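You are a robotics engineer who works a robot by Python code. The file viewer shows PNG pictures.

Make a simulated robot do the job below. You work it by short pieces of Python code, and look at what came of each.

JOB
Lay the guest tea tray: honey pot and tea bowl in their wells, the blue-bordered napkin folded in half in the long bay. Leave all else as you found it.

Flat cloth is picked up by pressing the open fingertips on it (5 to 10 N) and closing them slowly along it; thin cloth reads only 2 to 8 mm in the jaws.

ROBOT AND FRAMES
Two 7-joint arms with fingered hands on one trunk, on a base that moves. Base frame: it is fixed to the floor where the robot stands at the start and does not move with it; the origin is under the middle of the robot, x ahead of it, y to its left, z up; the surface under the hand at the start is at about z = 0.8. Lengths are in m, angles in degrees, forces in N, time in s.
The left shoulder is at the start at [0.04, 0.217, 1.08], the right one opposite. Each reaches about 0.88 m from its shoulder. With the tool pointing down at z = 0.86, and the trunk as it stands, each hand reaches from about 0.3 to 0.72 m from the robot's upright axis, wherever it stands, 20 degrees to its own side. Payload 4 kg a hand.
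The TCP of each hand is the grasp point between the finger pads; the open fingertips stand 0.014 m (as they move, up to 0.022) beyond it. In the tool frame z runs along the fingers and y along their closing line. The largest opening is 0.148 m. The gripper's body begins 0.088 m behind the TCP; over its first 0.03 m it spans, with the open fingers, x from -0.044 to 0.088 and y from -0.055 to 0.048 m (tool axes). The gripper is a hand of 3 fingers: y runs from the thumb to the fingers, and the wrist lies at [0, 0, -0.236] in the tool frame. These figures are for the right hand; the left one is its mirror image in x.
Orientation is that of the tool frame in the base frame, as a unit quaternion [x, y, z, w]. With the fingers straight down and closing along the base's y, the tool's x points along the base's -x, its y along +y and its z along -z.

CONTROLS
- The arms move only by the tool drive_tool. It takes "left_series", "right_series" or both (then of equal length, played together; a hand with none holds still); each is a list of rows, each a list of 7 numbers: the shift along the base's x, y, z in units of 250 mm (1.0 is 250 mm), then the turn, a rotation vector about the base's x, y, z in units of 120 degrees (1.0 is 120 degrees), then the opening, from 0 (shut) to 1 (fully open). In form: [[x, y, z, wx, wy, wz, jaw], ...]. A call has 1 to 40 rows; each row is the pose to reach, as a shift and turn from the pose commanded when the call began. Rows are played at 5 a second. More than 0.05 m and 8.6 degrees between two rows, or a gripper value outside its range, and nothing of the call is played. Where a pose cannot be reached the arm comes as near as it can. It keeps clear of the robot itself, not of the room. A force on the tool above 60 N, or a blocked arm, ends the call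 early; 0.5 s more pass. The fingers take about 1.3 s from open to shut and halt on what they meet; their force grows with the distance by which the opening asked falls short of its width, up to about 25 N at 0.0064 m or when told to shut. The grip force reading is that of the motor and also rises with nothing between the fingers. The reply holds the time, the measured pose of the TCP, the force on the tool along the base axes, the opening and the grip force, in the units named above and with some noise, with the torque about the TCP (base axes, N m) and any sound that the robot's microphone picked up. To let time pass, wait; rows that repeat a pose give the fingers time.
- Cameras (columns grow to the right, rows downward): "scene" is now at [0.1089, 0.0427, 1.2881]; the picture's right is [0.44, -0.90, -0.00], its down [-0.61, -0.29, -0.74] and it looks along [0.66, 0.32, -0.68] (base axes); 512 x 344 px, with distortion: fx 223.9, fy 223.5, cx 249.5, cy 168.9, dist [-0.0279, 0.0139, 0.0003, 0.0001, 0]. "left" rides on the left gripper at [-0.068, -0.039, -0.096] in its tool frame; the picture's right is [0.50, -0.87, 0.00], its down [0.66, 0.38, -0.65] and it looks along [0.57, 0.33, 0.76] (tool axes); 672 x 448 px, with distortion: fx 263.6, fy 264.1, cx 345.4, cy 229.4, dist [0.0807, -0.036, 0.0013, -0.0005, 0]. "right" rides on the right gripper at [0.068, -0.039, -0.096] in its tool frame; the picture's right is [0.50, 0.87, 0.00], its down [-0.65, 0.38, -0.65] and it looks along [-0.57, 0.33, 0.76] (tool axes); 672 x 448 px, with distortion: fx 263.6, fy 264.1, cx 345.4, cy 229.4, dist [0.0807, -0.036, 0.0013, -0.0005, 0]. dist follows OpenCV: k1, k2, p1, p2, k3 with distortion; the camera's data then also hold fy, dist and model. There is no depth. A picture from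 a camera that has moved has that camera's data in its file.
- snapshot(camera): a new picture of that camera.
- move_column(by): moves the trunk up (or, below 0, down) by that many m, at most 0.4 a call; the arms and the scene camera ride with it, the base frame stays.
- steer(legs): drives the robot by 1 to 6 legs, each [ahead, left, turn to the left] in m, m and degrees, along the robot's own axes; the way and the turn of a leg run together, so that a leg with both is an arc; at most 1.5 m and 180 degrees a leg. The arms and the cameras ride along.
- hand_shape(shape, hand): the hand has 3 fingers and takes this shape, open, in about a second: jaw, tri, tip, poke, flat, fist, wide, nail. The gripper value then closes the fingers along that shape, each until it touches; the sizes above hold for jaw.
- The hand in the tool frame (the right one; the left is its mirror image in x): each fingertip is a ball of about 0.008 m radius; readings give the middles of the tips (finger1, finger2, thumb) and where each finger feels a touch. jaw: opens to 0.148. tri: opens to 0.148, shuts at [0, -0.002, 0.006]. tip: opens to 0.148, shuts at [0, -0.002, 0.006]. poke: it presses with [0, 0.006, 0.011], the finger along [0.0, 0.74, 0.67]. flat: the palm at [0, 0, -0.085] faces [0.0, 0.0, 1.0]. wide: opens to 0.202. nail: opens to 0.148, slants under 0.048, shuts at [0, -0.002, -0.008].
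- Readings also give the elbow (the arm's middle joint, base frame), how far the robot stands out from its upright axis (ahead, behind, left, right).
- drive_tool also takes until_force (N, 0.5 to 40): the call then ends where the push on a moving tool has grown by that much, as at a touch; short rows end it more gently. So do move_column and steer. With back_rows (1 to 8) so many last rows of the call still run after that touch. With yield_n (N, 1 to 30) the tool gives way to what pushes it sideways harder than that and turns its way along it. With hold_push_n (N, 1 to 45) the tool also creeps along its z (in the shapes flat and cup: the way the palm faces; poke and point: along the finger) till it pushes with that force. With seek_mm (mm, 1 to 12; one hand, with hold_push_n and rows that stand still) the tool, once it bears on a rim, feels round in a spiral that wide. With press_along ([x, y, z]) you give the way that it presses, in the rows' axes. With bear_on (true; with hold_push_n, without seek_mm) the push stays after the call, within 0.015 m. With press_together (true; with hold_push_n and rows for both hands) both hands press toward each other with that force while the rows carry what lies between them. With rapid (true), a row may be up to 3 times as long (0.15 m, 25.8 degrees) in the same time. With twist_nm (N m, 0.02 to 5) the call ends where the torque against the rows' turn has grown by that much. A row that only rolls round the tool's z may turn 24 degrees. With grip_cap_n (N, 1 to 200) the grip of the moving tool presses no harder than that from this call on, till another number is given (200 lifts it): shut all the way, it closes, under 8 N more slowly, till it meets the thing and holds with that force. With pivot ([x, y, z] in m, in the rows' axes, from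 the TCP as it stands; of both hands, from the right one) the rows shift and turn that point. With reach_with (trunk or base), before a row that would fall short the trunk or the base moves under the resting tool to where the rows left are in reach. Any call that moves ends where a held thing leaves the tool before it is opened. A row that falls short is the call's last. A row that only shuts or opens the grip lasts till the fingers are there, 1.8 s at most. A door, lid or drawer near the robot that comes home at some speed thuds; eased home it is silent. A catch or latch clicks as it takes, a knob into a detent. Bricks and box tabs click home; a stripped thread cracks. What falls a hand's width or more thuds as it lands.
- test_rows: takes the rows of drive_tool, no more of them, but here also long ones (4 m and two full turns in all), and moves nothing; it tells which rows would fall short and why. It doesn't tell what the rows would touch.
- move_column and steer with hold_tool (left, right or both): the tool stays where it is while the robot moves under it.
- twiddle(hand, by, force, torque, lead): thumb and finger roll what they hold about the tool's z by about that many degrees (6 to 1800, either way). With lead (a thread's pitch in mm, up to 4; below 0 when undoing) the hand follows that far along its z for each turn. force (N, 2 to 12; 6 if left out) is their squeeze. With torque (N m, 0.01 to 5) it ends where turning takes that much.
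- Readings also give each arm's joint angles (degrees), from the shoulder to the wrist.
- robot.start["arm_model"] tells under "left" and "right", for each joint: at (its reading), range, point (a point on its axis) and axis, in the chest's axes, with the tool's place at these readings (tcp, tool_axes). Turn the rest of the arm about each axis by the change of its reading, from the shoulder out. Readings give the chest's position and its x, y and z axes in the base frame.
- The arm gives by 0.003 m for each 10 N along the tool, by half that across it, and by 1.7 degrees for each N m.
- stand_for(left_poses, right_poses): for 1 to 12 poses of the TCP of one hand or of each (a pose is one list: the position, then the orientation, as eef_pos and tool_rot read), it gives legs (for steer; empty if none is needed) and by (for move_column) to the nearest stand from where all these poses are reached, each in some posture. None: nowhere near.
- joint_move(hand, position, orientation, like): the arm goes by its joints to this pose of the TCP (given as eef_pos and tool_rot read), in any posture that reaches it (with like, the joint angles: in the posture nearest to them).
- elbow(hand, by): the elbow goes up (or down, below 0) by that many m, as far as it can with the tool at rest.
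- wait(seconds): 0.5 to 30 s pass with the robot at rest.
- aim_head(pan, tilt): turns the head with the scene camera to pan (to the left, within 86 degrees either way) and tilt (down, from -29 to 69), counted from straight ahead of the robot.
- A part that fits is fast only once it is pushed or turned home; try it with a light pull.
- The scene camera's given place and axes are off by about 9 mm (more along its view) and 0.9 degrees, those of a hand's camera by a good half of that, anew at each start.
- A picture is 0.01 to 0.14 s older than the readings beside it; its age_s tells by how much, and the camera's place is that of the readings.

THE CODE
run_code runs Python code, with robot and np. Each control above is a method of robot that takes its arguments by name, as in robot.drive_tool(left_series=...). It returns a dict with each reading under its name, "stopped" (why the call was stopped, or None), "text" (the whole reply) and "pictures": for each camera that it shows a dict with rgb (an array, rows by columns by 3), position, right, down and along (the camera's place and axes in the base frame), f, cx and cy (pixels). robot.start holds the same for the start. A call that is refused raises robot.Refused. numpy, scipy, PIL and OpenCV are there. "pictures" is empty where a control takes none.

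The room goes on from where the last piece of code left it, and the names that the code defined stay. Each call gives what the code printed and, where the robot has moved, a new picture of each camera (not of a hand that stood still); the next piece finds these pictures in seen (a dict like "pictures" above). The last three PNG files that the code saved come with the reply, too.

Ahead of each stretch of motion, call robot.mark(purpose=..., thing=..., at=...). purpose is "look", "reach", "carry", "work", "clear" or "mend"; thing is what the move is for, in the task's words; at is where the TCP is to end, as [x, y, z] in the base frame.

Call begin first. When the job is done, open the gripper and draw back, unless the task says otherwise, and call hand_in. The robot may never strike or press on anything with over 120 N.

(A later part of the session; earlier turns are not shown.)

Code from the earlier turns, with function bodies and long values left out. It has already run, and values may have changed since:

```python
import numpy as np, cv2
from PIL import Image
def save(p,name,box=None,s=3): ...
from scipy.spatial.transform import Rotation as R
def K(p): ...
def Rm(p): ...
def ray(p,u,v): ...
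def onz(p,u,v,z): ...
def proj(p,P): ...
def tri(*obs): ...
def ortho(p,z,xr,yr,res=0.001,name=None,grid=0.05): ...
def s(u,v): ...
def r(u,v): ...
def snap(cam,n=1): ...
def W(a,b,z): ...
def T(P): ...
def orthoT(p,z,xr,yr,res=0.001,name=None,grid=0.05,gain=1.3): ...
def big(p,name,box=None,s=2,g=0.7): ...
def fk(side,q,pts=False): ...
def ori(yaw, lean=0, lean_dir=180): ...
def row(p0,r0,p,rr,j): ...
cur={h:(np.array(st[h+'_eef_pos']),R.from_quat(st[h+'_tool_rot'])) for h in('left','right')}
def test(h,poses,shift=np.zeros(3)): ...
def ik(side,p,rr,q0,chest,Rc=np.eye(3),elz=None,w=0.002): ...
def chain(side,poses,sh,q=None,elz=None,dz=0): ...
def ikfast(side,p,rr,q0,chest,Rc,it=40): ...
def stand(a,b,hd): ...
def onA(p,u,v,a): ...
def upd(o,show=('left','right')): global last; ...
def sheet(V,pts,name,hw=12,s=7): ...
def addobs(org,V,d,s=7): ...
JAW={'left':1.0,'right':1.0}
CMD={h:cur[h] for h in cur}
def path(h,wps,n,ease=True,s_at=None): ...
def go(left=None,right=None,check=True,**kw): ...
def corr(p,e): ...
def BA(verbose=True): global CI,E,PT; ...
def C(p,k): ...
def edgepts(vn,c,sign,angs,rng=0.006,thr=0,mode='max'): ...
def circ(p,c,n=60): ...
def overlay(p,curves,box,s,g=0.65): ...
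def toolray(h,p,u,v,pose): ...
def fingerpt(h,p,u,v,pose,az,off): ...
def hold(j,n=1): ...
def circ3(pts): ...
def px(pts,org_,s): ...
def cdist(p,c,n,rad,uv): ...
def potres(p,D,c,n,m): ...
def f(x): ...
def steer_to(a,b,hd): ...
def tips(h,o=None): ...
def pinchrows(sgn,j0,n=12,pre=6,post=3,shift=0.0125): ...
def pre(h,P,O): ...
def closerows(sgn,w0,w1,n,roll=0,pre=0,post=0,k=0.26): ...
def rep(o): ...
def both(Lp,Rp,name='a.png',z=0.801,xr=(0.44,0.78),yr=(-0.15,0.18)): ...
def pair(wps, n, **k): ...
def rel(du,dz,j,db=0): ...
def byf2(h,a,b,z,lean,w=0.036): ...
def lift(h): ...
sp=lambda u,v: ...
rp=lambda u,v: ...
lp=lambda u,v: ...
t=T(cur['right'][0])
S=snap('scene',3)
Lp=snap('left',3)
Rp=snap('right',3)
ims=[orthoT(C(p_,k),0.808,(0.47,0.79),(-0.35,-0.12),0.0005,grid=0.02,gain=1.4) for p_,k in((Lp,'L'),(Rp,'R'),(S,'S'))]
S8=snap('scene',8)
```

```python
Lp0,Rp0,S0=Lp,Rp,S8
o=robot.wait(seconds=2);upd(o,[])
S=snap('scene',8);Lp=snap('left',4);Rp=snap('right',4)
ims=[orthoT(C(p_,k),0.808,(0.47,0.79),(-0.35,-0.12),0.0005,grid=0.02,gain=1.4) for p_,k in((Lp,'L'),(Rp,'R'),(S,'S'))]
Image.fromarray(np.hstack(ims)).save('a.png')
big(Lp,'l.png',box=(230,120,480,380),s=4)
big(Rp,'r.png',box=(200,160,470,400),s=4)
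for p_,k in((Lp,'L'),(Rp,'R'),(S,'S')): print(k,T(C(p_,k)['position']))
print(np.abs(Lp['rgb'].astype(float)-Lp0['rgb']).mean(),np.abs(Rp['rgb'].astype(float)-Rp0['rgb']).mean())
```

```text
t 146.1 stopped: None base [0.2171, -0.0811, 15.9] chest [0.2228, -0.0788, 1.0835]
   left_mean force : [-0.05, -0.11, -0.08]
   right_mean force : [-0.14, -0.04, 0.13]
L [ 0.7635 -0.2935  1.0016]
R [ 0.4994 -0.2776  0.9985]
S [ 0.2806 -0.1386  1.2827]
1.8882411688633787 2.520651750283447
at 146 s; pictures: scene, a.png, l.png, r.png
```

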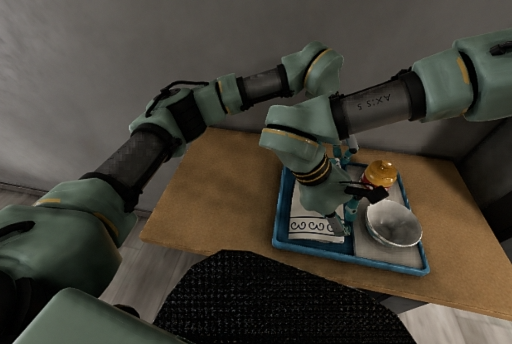

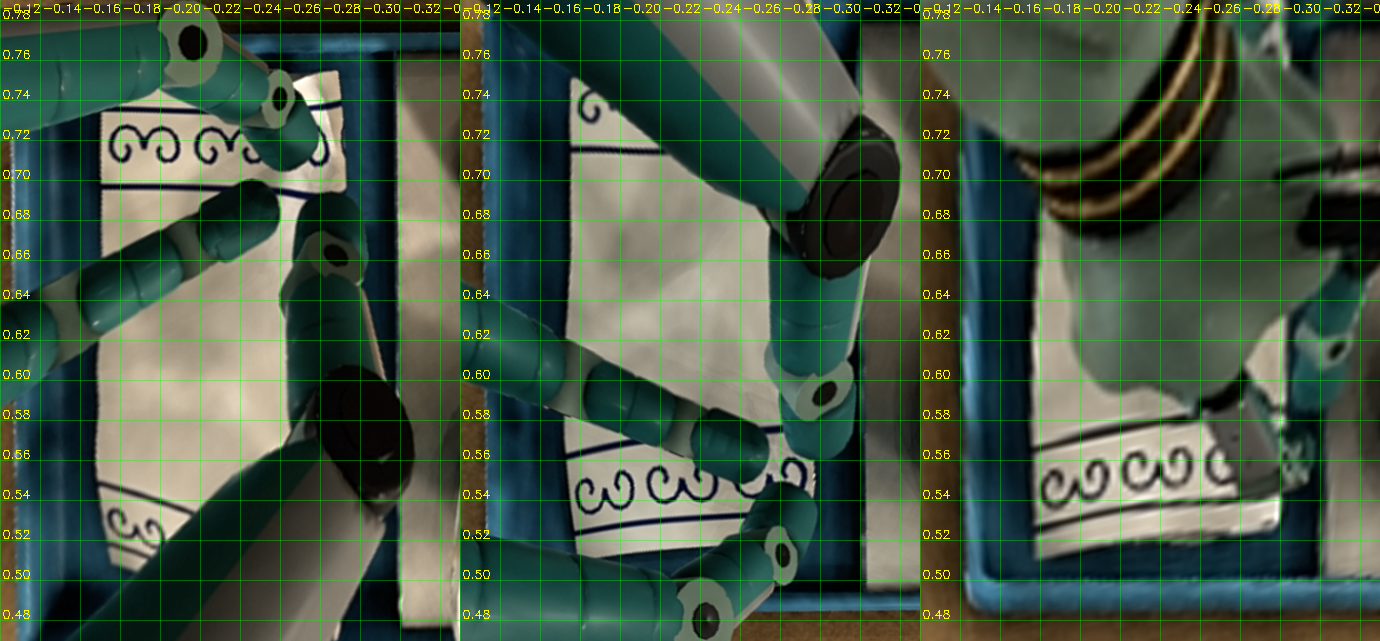

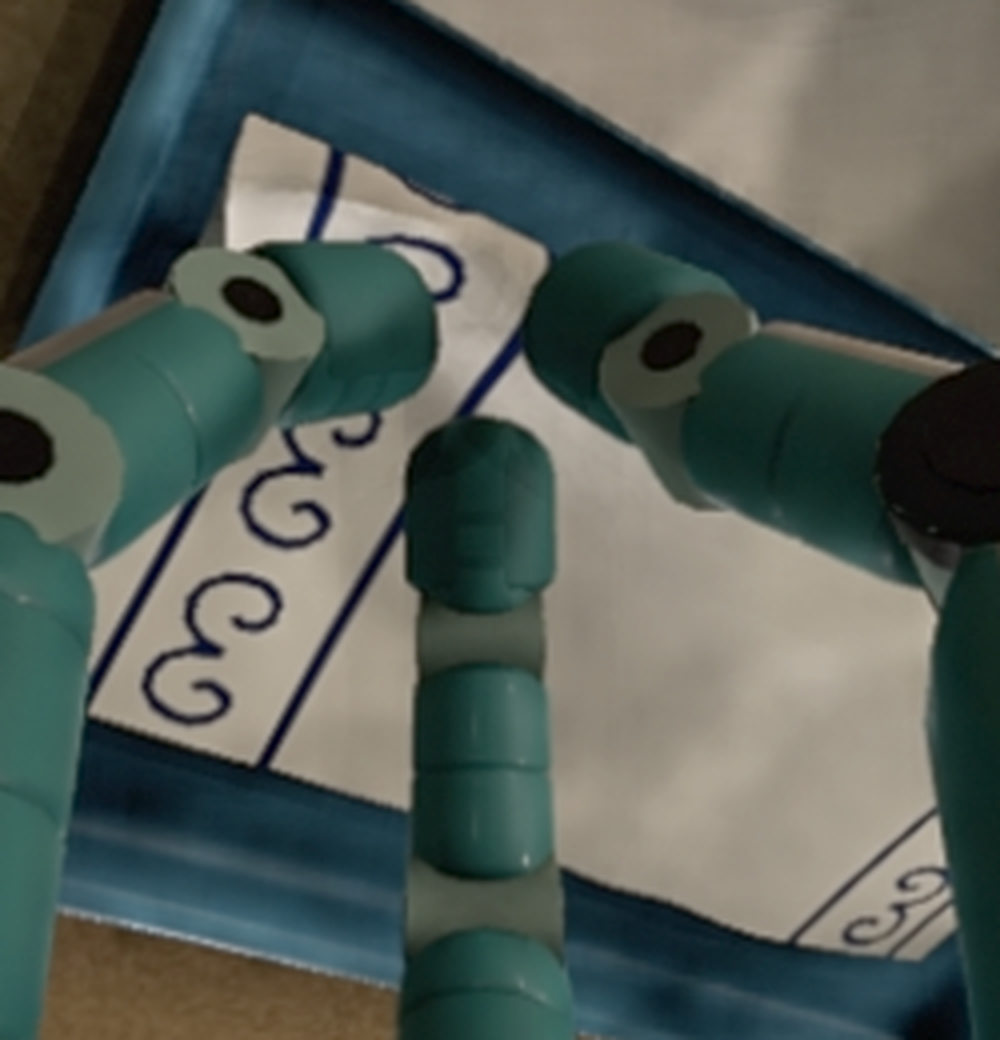

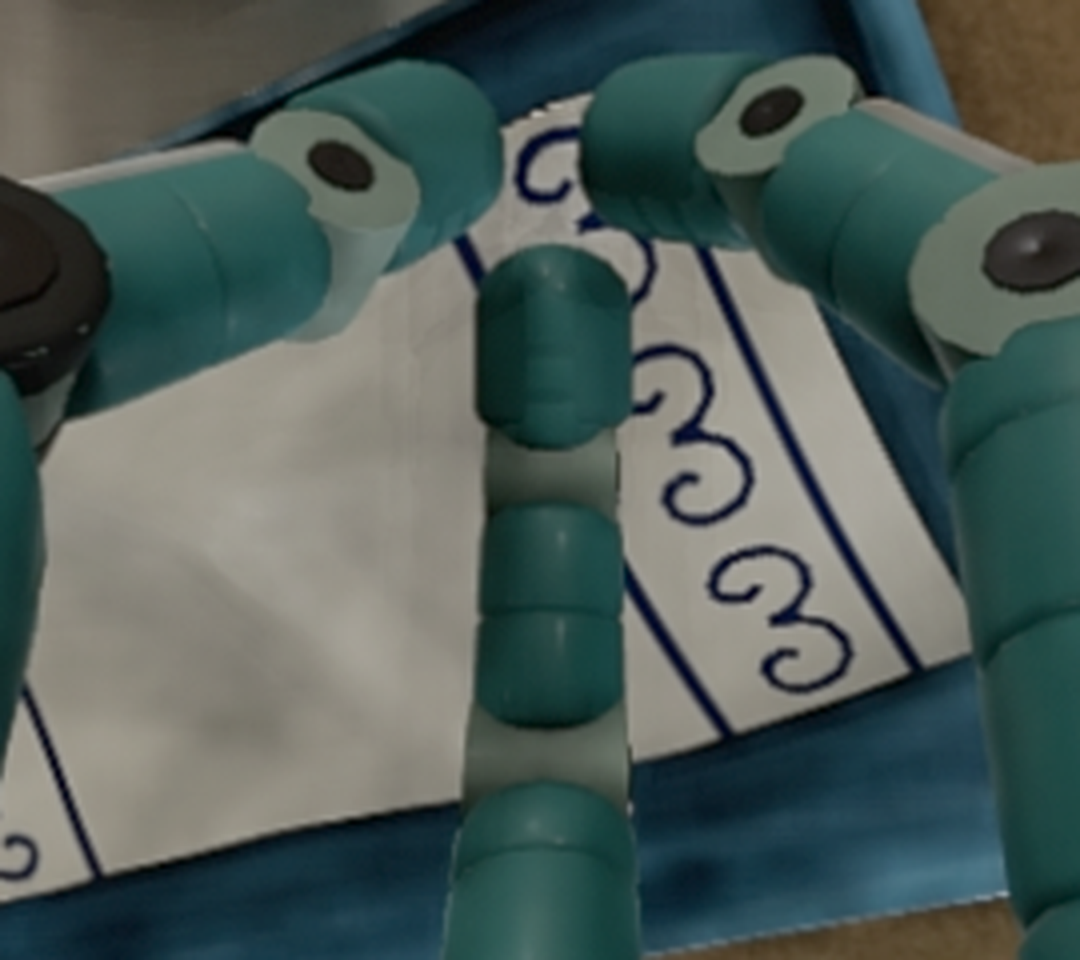

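```python
cl,cr,cs=C(Lp,'L'),C(Rp,'R'),C(S,'S')
def rr(u,v): return (cr,200+u/4-.5,160+v/4-.5)
def ll(u,v): return (cl,230+u/4-.5,120+v/4-.5)
def ss(u,v): return (cs,265+u/10-.5,190+v/10-.5)
for n,obs in [('far inner end',[ll(262,765),rr(97,877)]),('near inner end',[ll(795,942),rr(727,735)]),('near inner end RS',[ss(247,273),rr(727,735)]),('near outer end',[ll(895,958),rr(917,668)]),('near outer RS',[ss(238,428),rr(917,668)]),('scroll1 RS',[ss(333,352),rr(772,620)]),('scroll2 RS',[ss(515,352),rr(672,440)])]:
    X,e=tri(*obs);print(n,T(X).round(4),e)
for z in (.805,.815,.825,.835):
    print(z,'near fold corner',T(onz(*ss(790,520),z)).round(3),'far fold corner',T(onz(*ll(247,115),z)).round(3),'near corner',T(onz(*ss(237,490),z)).round(3))
big(S,'s.png',box=(265,190,375,260),s=10)
```

```text
far inner end [ 0.7017 -0.1808  0.8213] [0.0013, 0.0013]
near inner end [ 0.559  -0.177   0.8179] [0.0012, 0.0012]
near inner end RS [ 0.5614 -0.1752  0.8133] [0.0011, 0.0011]
near outer end [ 0.523  -0.1785  0.8128] [0.0014, 0.0014]
near outer RS [ 0.524  -0.1774  0.8091] [0.0009, 0.0009]
scroll1 RS [ 0.5438 -0.196   0.8166] [0.0005, 0.0005]
scroll2 RS [ 0.5464 -0.2349  0.8268] [0.0007, 0.0007]
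0.805 near fold corner [ 0.531 -0.3    0.805] far fold corner [ 0.755 -0.288  0.805] near corner [ 0.512 -0.179  0.805]
0.815 near fold corner [ 0.526 -0.297  0.815] far fold corner [ 0.755 -0.288  0.815] near corner [ 0.507 -0.178  0.815]
0.825 near fold corner [ 0.52  -0.294  0.825] far fold corner [ 0.756 -0.289  0.825] near corner [ 0.502 -0.177  0.825]
0.835 near fold corner [ 0.515 -0.29   0.835] far fold corner [ 0.756 -0.289  0.835] near corner [ 0.497 -0.176  0.835]
at 146 s; pictures: s.png
```

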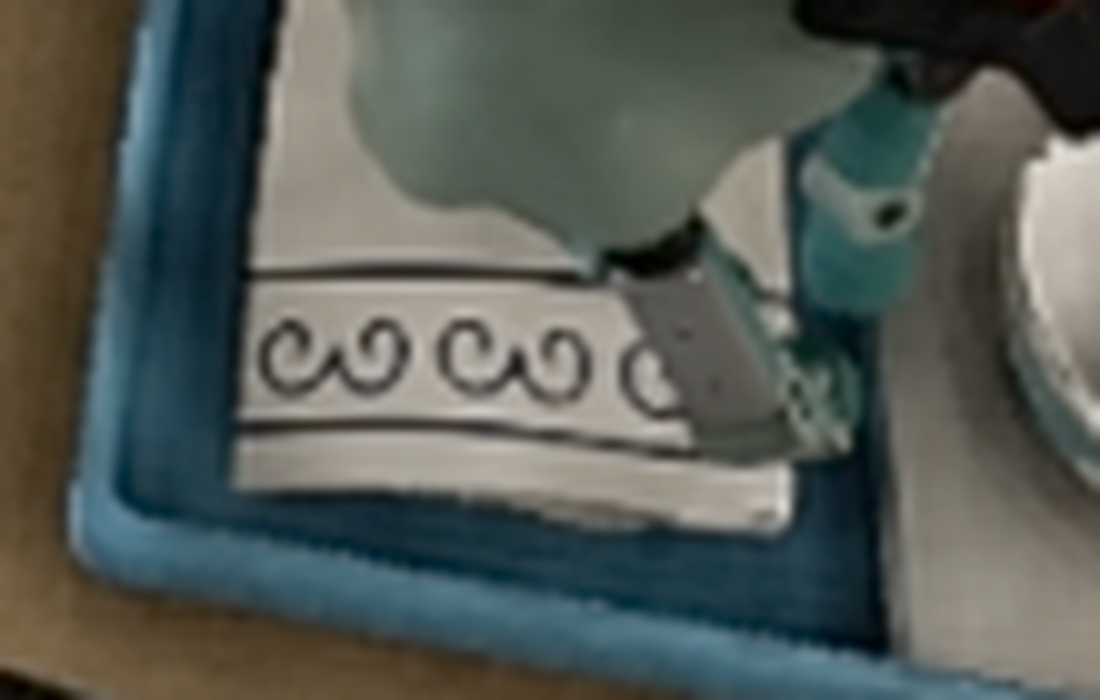

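```python
for h in cur: CMD[h]=cur[h]
Lw=[(W(0.705,-0.225,0.935),ori(60,22,90),0.12),(W(0.65,-0.09,0.975),ori(60,14,90),0.6),(W(0.58,0.02,0.98),ori(60,6,90),1.0)]
Rw=[(W(0.525,-0.28,0.945),ori(128,26,90),0.12),(W(0.485,-0.36,0.995),ori(120,13,90),0.6),(W(0.44,-0.45,1.0),ori(112,2,90),1.0)]
rl=path('left',Lw,16,s_at=[.25,.65,1]);rr_=path('right',Rw,16,s_at=[.25,.65,1])
print(robot.test_rows(left_series=rl,right_series=rr_)['text'])
for i in range(16):
    out=[]
    wr={}
    for h,rows in(('left',rl),('right',rr_)):
        rw=np.array(rows[i]);p=CMD[h][0]+rw[:3]*.25;O=R.from_rotvec(rw[3:6]*np.radians(120))*CMD[h][1]
        r_=rw[6]*.074+.008
        tp=np.array([T(p+O.apply(v)) for v in([.866*r_,.5*r_,.006],[-.866*r_,.5*r_,.006],[0,-r_,.006])])
        wr[h]=T(p+O.apply([0,0,-.236]))
        out.append(f"{h} tcp {T(p).round(3)} lowtip {tp[:,2].min()-.008:.3f} wrist {wr[h].round(3)}")
    print(*out,'dw %.3f'%np.linalg.norm(wr['left']-wr['right']))
```

```text
every row is in reach
left fingertips at the last pose, as now bent (base frame): [[0.538, 0.258, 0.974], [0.512, 0.26, 0.972], [0.522, 0.236, 0.975]]
right fingertips at the last pose, as now bent (base frame): [[0.571, -0.24, 0.995], [0.586, -0.222, 0.993], [0.593, -0.246, 0.994]]
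left tcp [ 0.718 -0.27   0.889] lowtip 0.870 wrist [ 0.718 -0.172  1.103] right tcp [ 0.536 -0.275  0.891] lowtip 0.871 wrist [ 0.536 -0.146  1.089] dw 0.185
left tcp [ 0.717 -0.264  0.898] lowtip 0.879 wrist [ 0.717 -0.167  1.113] right tcp [ 0.534 -0.274  0.901] lowtip 0.881 wrist [ 0.534 -0.15   1.101] dw 0.184
left tcp [ 0.715 -0.255  0.909] lowtip 0.891 wrist [ 0.715 -0.16   1.125] right tcp [ 0.532 -0.275  0.915] lowtip 0.895 wrist [ 0.532 -0.156  1.118] dw 0.183
left tcp [ 0.711 -0.243  0.922] lowtip 0.903 wrist [ 0.711 -0.15   1.139] right tcp [ 0.529 -0.277  0.93 ] lowtip 0.910 wrist [ 0.529 -0.164  1.137] dw 0.183
left tcp [ 0.705 -0.226  0.934] lowtip 0.915 wrist [ 0.705 -0.138  1.153] right tcp [ 0.525 -0.28   0.944] lowtip 0.924 wrist [ 0.525 -0.176  1.156] dw 0.184
left tcp [ 0.698 -0.204  0.945] lowtip 0.925 wrist [ 0.698 -0.12   1.166] right tcp [ 0.521 -0.287  0.958] lowtip 0.937 wrist [ 0.52  -0.193  1.174] dw 0.192
left tcp [ 0.687 -0.176  0.956] lowtip 0.935 wrist [ 0.687 -0.098  1.179] right tcp [ 0.513 -0.303  0.972] lowtip 0.949 wrist [ 0.512 -0.218  1.192] dw 0.212
left tcp [ 0.675 -0.143  0.966] lowtip 0.943 wrist [ 0.674 -0.073  1.191] right tcp [ 0.503 -0.323  0.984] lowtip 0.960 wrist [ 0.503 -0.251  1.208] dw 0.247
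left tcp [ 0.66  -0.111  0.972] lowtip 0.948 wrist [ 0.66  -0.048  1.2  ] right tcp [ 0.492 -0.345  0.992] lowtip 0.968 wrist [ 0.492 -0.284  1.22 ] dw 0.290
left tcp [ 0.646 -0.082  0.976] lowtip 0.951 wrist [ 0.646 -0.027  1.205] right tcp [ 0.482 -0.366  0.996] lowtip 0.972 wrist [ 0.482 -0.316  1.226] dw 0.332
left tcp [ 0.631 -0.056  0.977] lowtip 0.953 wrist [ 0.631 -0.008  1.208] right tcp [ 0.473 -0.385  0.997] lowtip 0.975 wrist [ 0.473 -0.345  1.23 ] dw 0.373
left tcp [ 0.617 -0.033  0.979] lowtip 0.954 wrist [0.617 0.008 1.211] right tcp [ 0.463 -0.403  0.999] lowtip 0.977 wrist [ 0.463 -0.373  1.233] dw 0.411
left tcp [ 0.604 -0.014  0.979] lowtip 0.956 wrist [0.604 0.022 1.213] right tcp [ 0.455 -0.42   0.999] lowtip 0.980 wrist [ 0.455 -0.397  1.234] dw 0.445
left tcp [0.593 0.002 0.98 ] lowtip 0.957 wrist [0.593 0.032 1.214] right tcp [ 0.448 -0.433  1.   ] lowtip 0.982 wrist [ 0.448 -0.417  1.235] dw 0.473
left tcp [0.585 0.013 0.98 ] lowtip 0.958 wrist [0.585 0.04  1.214] right tcp [ 0.443 -0.444  1.   ] lowtip 0.983 wrist [ 0.443 -0.432  1.236] dw 0.494
left tcp [0.58 0.02 0.98] lowtip 0.959 wrist [0.58  0.045 1.215] right tcp [ 0.44 -0.45  1.  ] lowtip 0.984 wrist [ 0.44  -0.442  1.236] dw 0.507
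at 146 s; pictures: scene
```

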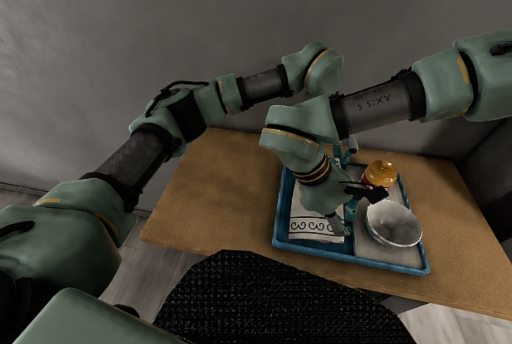

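```python
robot.mark(purpose='clear',thing='guest tea tray',at=[float(v) for v in W(0.44,-0.45,1.0)])
o=go(rl,rr_)
S=snap('scene',8);Lp=snap('left',4);Rp=snap('right',4)
big(S,'s.png',box=(250,130,450,290),s=6)
big(Lp,'l.png',s=2)
big(Rp,'r.png',s=2)
```

```text
t 150.1 stopped: None base [0.2171, -0.0811, 15.9] chest [0.2217, -0.078, 1.0837]
left T [0.5802 0.0188 0.9797] yaw 60.1 z [ 0.004 -0.107 -0.994] F [-0.4, -0.2, 0.9] tq [-0.01, 0.04, 0.03] w 0.1468 gf 0.0 q [98.6, 55.6, -73.3, 124.1, -115.2, 125.0, -83.6] elb [0.502 0.298 1.128]
right T [ 0.4395 -0.4508  1.0001] yaw 111.9 z [ 0.001 -0.036 -0.999] F [0.4, 0.1, -0.3] tq [0.0, 0.01, -0.02] w 0.1474 gf 0.1 q [124.1, 57.4, -95.1, 136.7, -100.2, 116.7, 100.3] elb [ 0.318 -0.695  1.208]
   left joints allow a turn about the tool's z of : [90.0, -280.0]
   right joints allow a turn about the tool's z of : [70.0, -270.0]
  err mm [ 0.2 -1.2 -0.3] deg 0.35
  err mm [-0.5 -0.8  0.1] deg 0.19
at 150 s; pictures: scene, right, left, s.png, l.png, r.png
```

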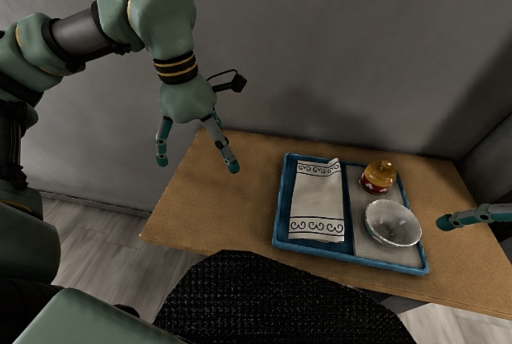

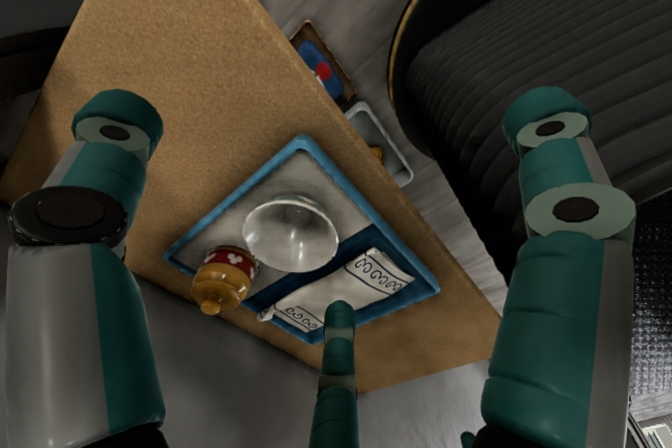

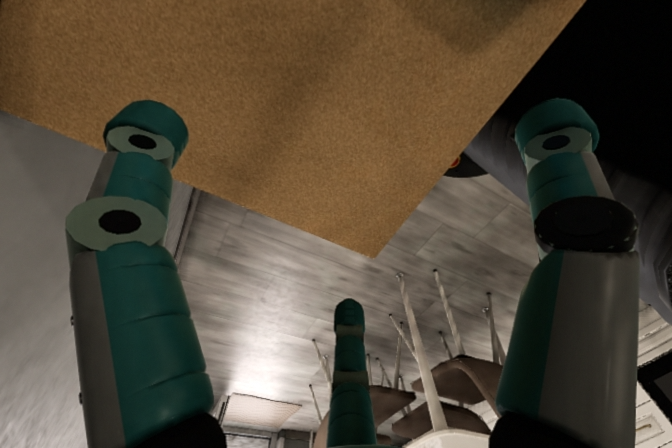

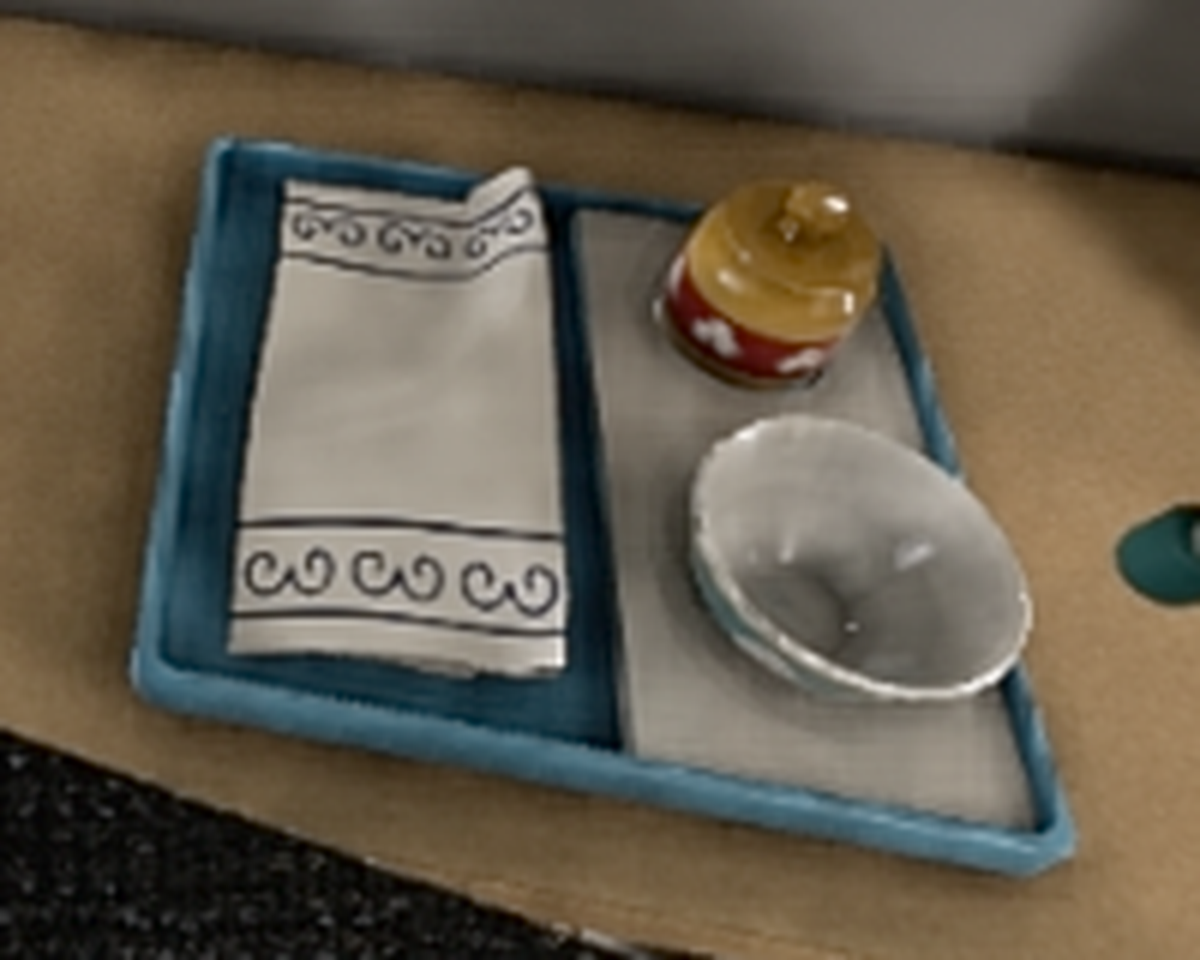

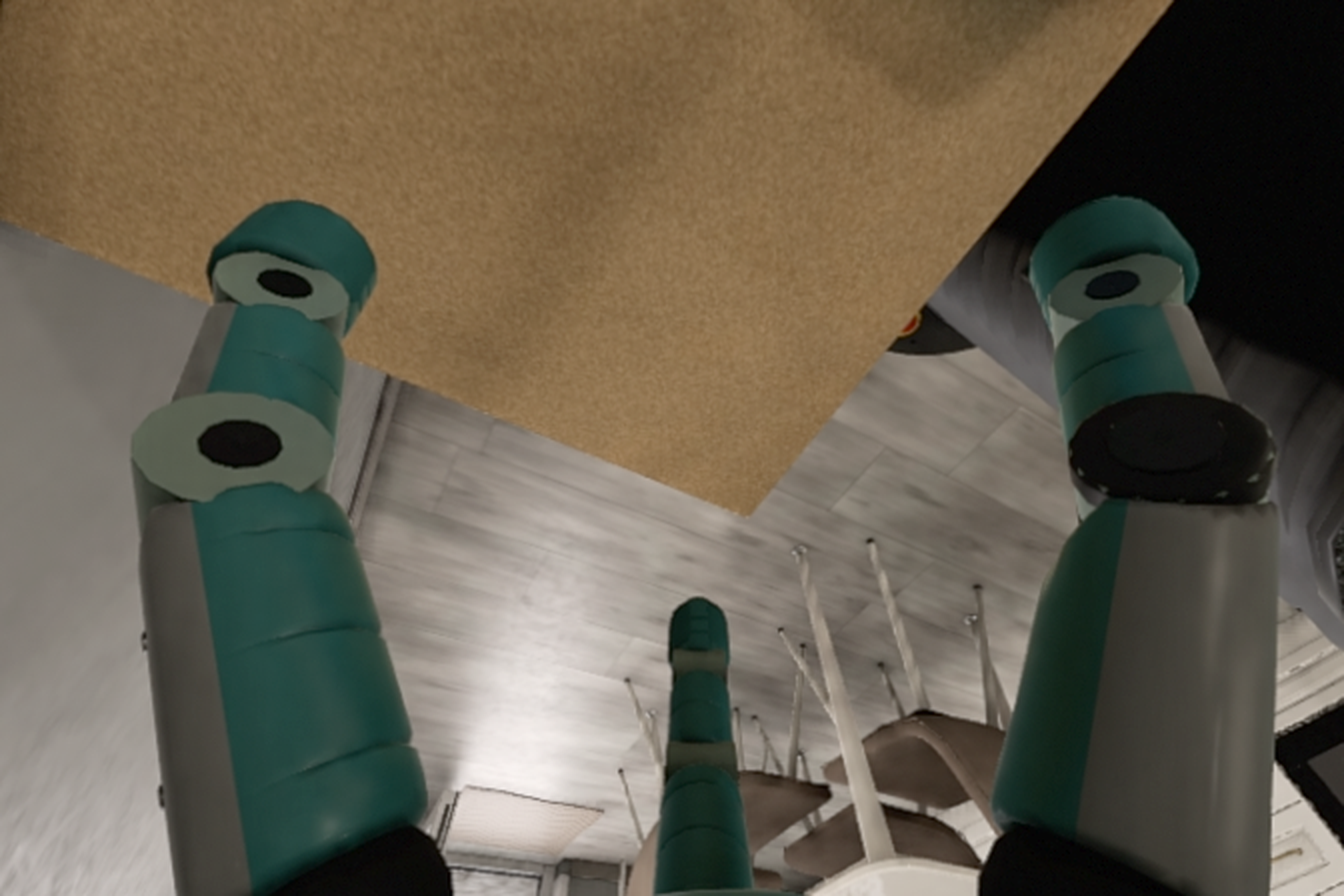

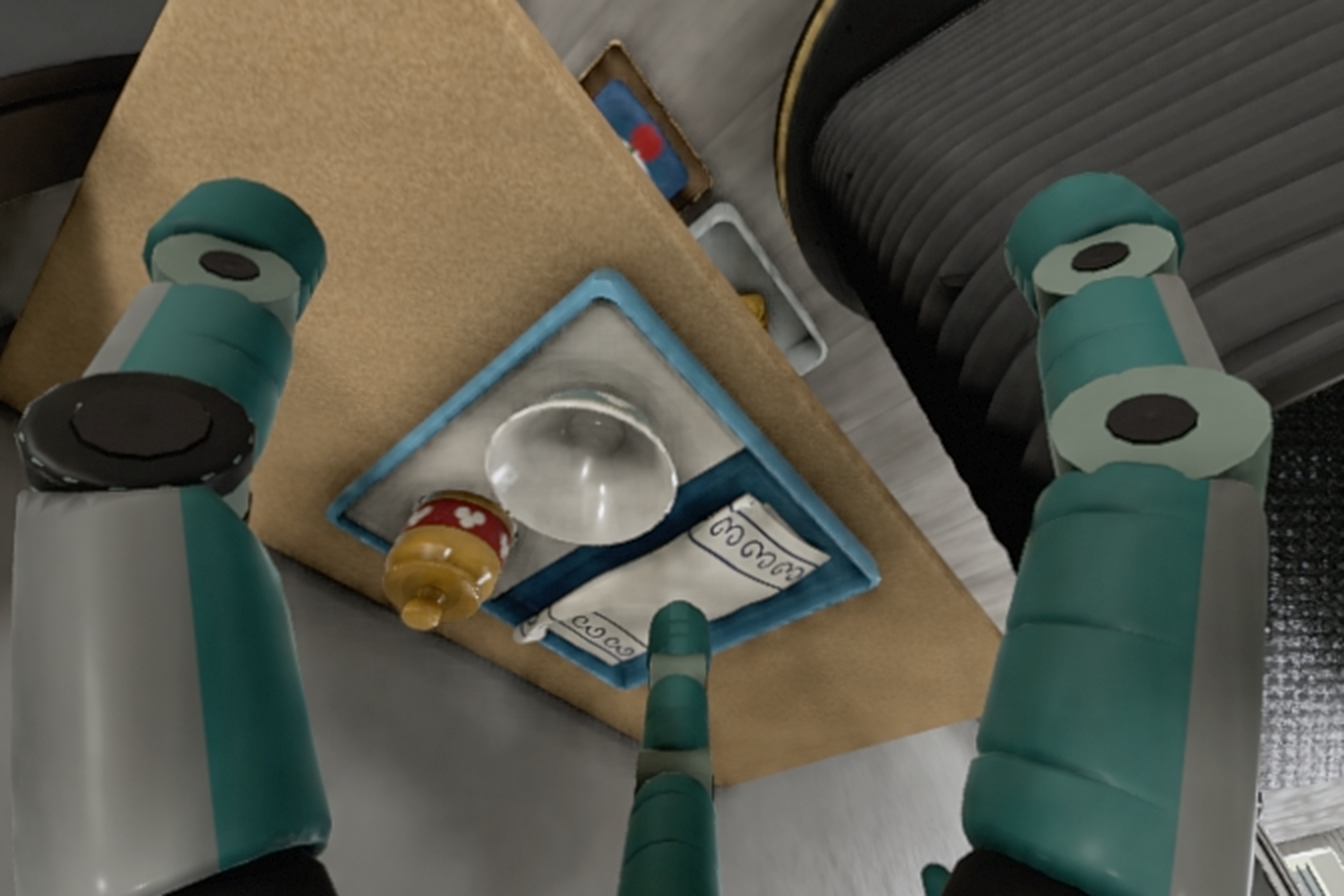

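```python
S=snap('scene',12);Rp=snap('right',8)
big(S,'s.png',box=(290,145,360,195),s=16)
big(Rp,'r.png',box=(245,235,425,350),s=7)
cr,cs=C(Rp,'R'),C(S,'S')
print(T(cr['position']),T(cs['position']))
```

```text
[ 0.3884 -0.504   1.0951] [ 0.2789 -0.1389  1.2833]
at 150 s; pictures: s.png, r.png
```

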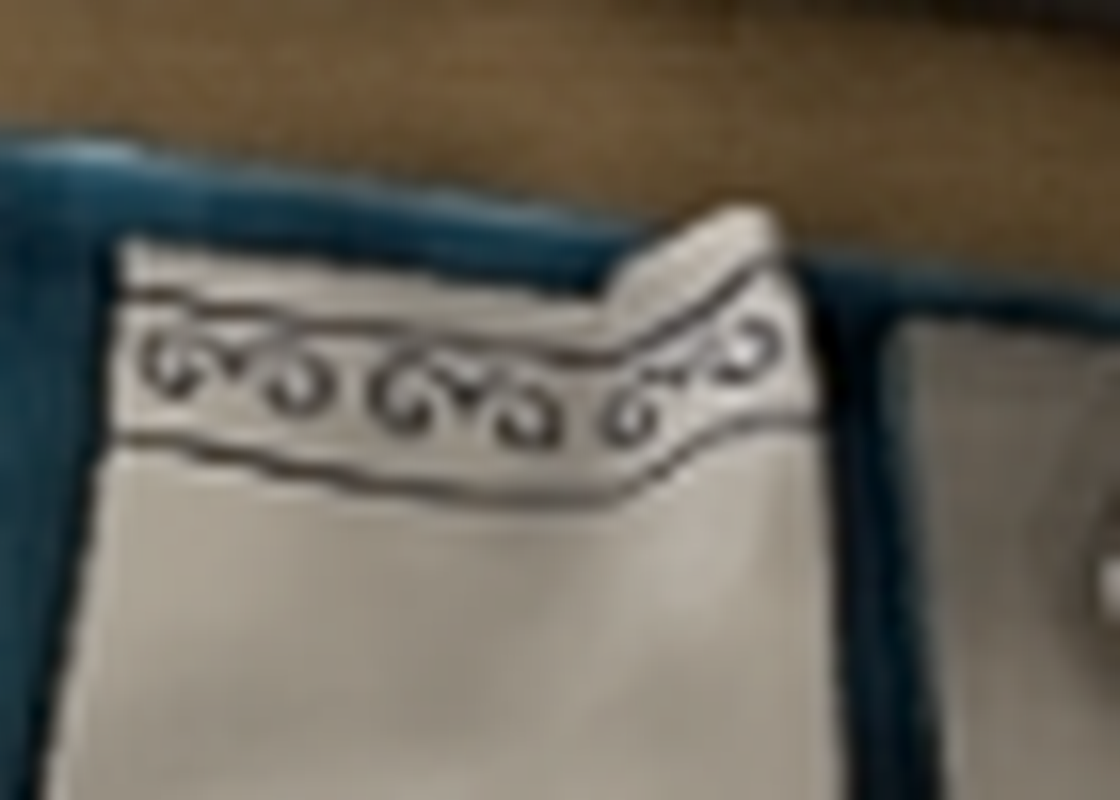

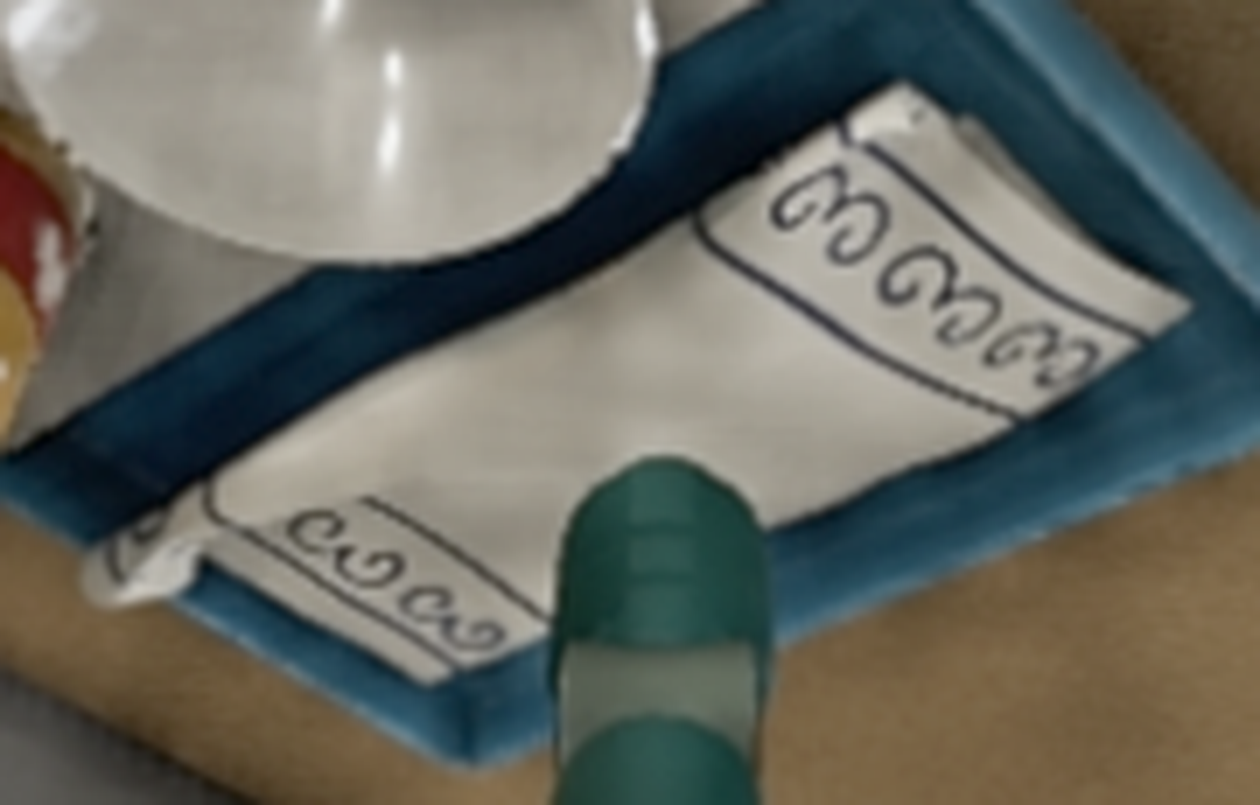

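```python
def rr(u,v): return (cr,245+u/7-.5,235+v/7-.5)
def ss(u,v): return (cs,290+u/16-.5,145+v/16-.5)
def s6(u,v): return (cs,250+u/6-.5,130+v/6-.5)
for n,obs in [('peak',[ss(750,207),rr(97,598)]),('far free corner',[ss(118,240),rr(428,685)]),('far outer end',[ss(115,295),rr(465,675)]),('far scroll1 cusp',[ss(232,370),rr(455,615)]),('far scroll2 cusp',[ss(463,408),rr(345,548)]),('far inner line crest',[ss(760,425),rr(215,512)]),
  ('near free corner',[s6(230,653),rr(1192,302)]),('near scroll1',[s6(290,567),rr(1040,372)]),('near scroll2',[s6(398,570),rr(940,308)]),('near scroll3',[s6(512,583),rr(828,225)]),('near fold corner',[s6(563,668),rr(903,82)])]:
    X,e=tri(*obs);print(n,T(X).round(4),e)
print('L ray', [T(onz(cl,230+247/4-.5,120+115/4-.5,z)).round(3) for z in(.84,.85,.86)])
```

```text
peak [ 0.758  -0.2831  0.8433] [0.0005, 0.0005]
far free corner [ 0.7523 -0.1783  0.8189] [0.0004, 0.0004]
far outer end [ 0.737  -0.1788  0.821 ] [0.001, 0.001]
far scroll1 cusp [ 0.7222 -0.2     0.8202] [0.0002, 0.0002]
far scroll2 cusp [ 0.7225 -0.2399  0.8206] [0.0005, 0.0005]
far inner line crest [ 0.7144 -0.2853  0.8375] [0.0013, 0.0013]
near free corner [ 0.5109 -0.1779  0.807 ] [0.0003, 0.0003]
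near scroll1 [ 0.5428 -0.1954  0.8228] [0.0007, 0.0007]
near scroll2 [ 0.5453 -0.234   0.83  ] [0.0001, 0.0001]
near scroll3 [ 0.5459 -0.274   0.8351] [0.0003, 0.0003]
near fold corner [ 0.5164 -0.292   0.8298] [0.002, 0.002]
L ray [array([ 0.756, -0.289,  0.84 ]), array([ 0.757, -0.289,  0.85 ]), array([ 0.757, -0.29 ,  0.86 ])]
at 150 s; pictures: none, as the robot has not moved
```

```python
def ring(c,r,z): return [W(c[0]+r*np.cos(t),c[1]+r*np.sin(t),z) for t in np.linspace(0,2*np.pi,60)]
from PIL import ImageDraw
def over(p,cam,box,s,name):
    im=Image.fromarray((255*(p['rgb']/255.)**.7).astype(np.uint8)).crop(box);im=im.resize((im.width*s,im.height*s),Image.LANCZOS);d=ImageDraw.Draw(im)
    curves=[ring((0.5706,-0.385),.0557,.862),ring((0.706,-0.384),.035,.8187),ring((0.706,-0.384),.004,.897),
      [W(.488,-.32,.822),W(.488,-.142,.822),W(.774,-.142,.822),W(.774,-.32,.822)]]
    for c in curves:
        pts=[np.ravel(proj(cam,P))[:2] for P in c]
        d.line([((u+.5-box[0])*s,(v+.5-box[1])*s) for u,v in pts],fill=(0,255,0),width=1)
    im.save(name)
over(S,cs,(260,140,440,285),6,'s.png');over(Rp,cr,(155,125,450,355),4,'r.png')
```

```text
at 150 s; pictures: s.png, r.png
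```

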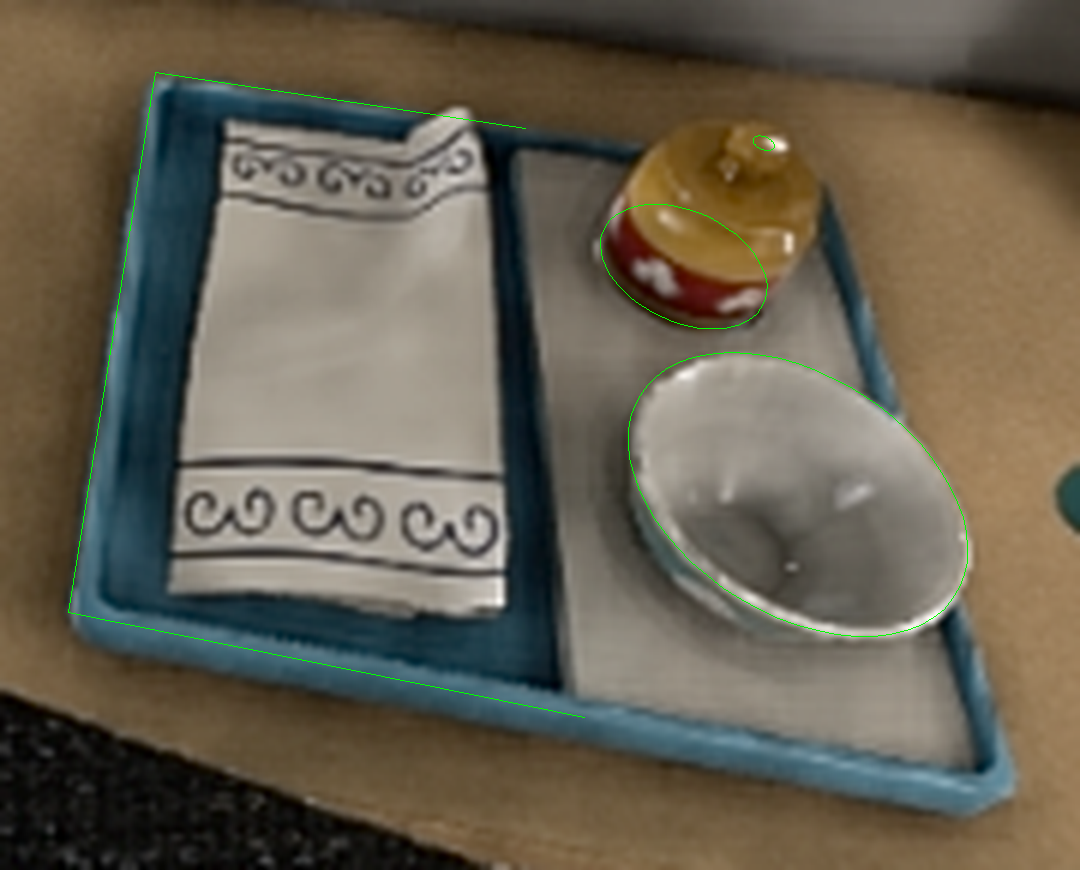

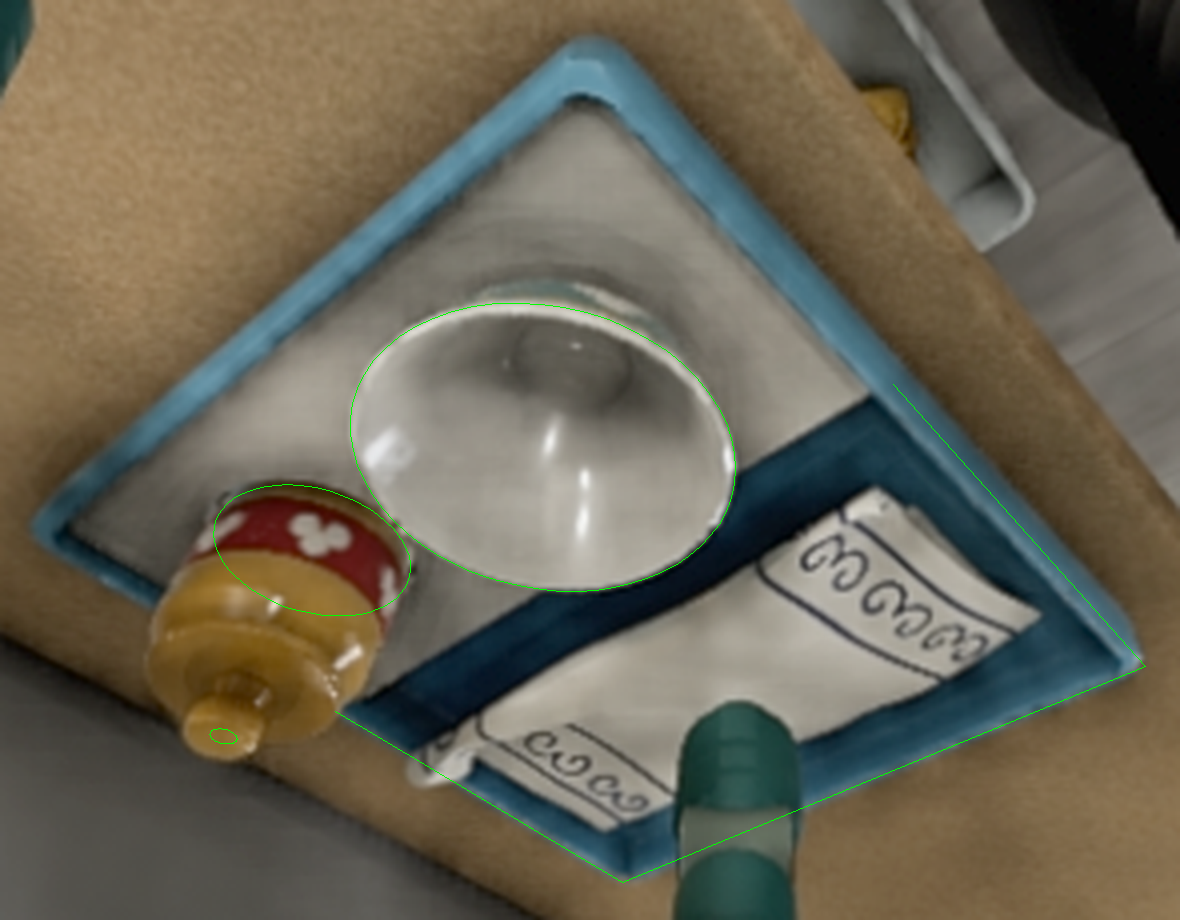

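Request:
hand_in()

```text
Handed in.
```

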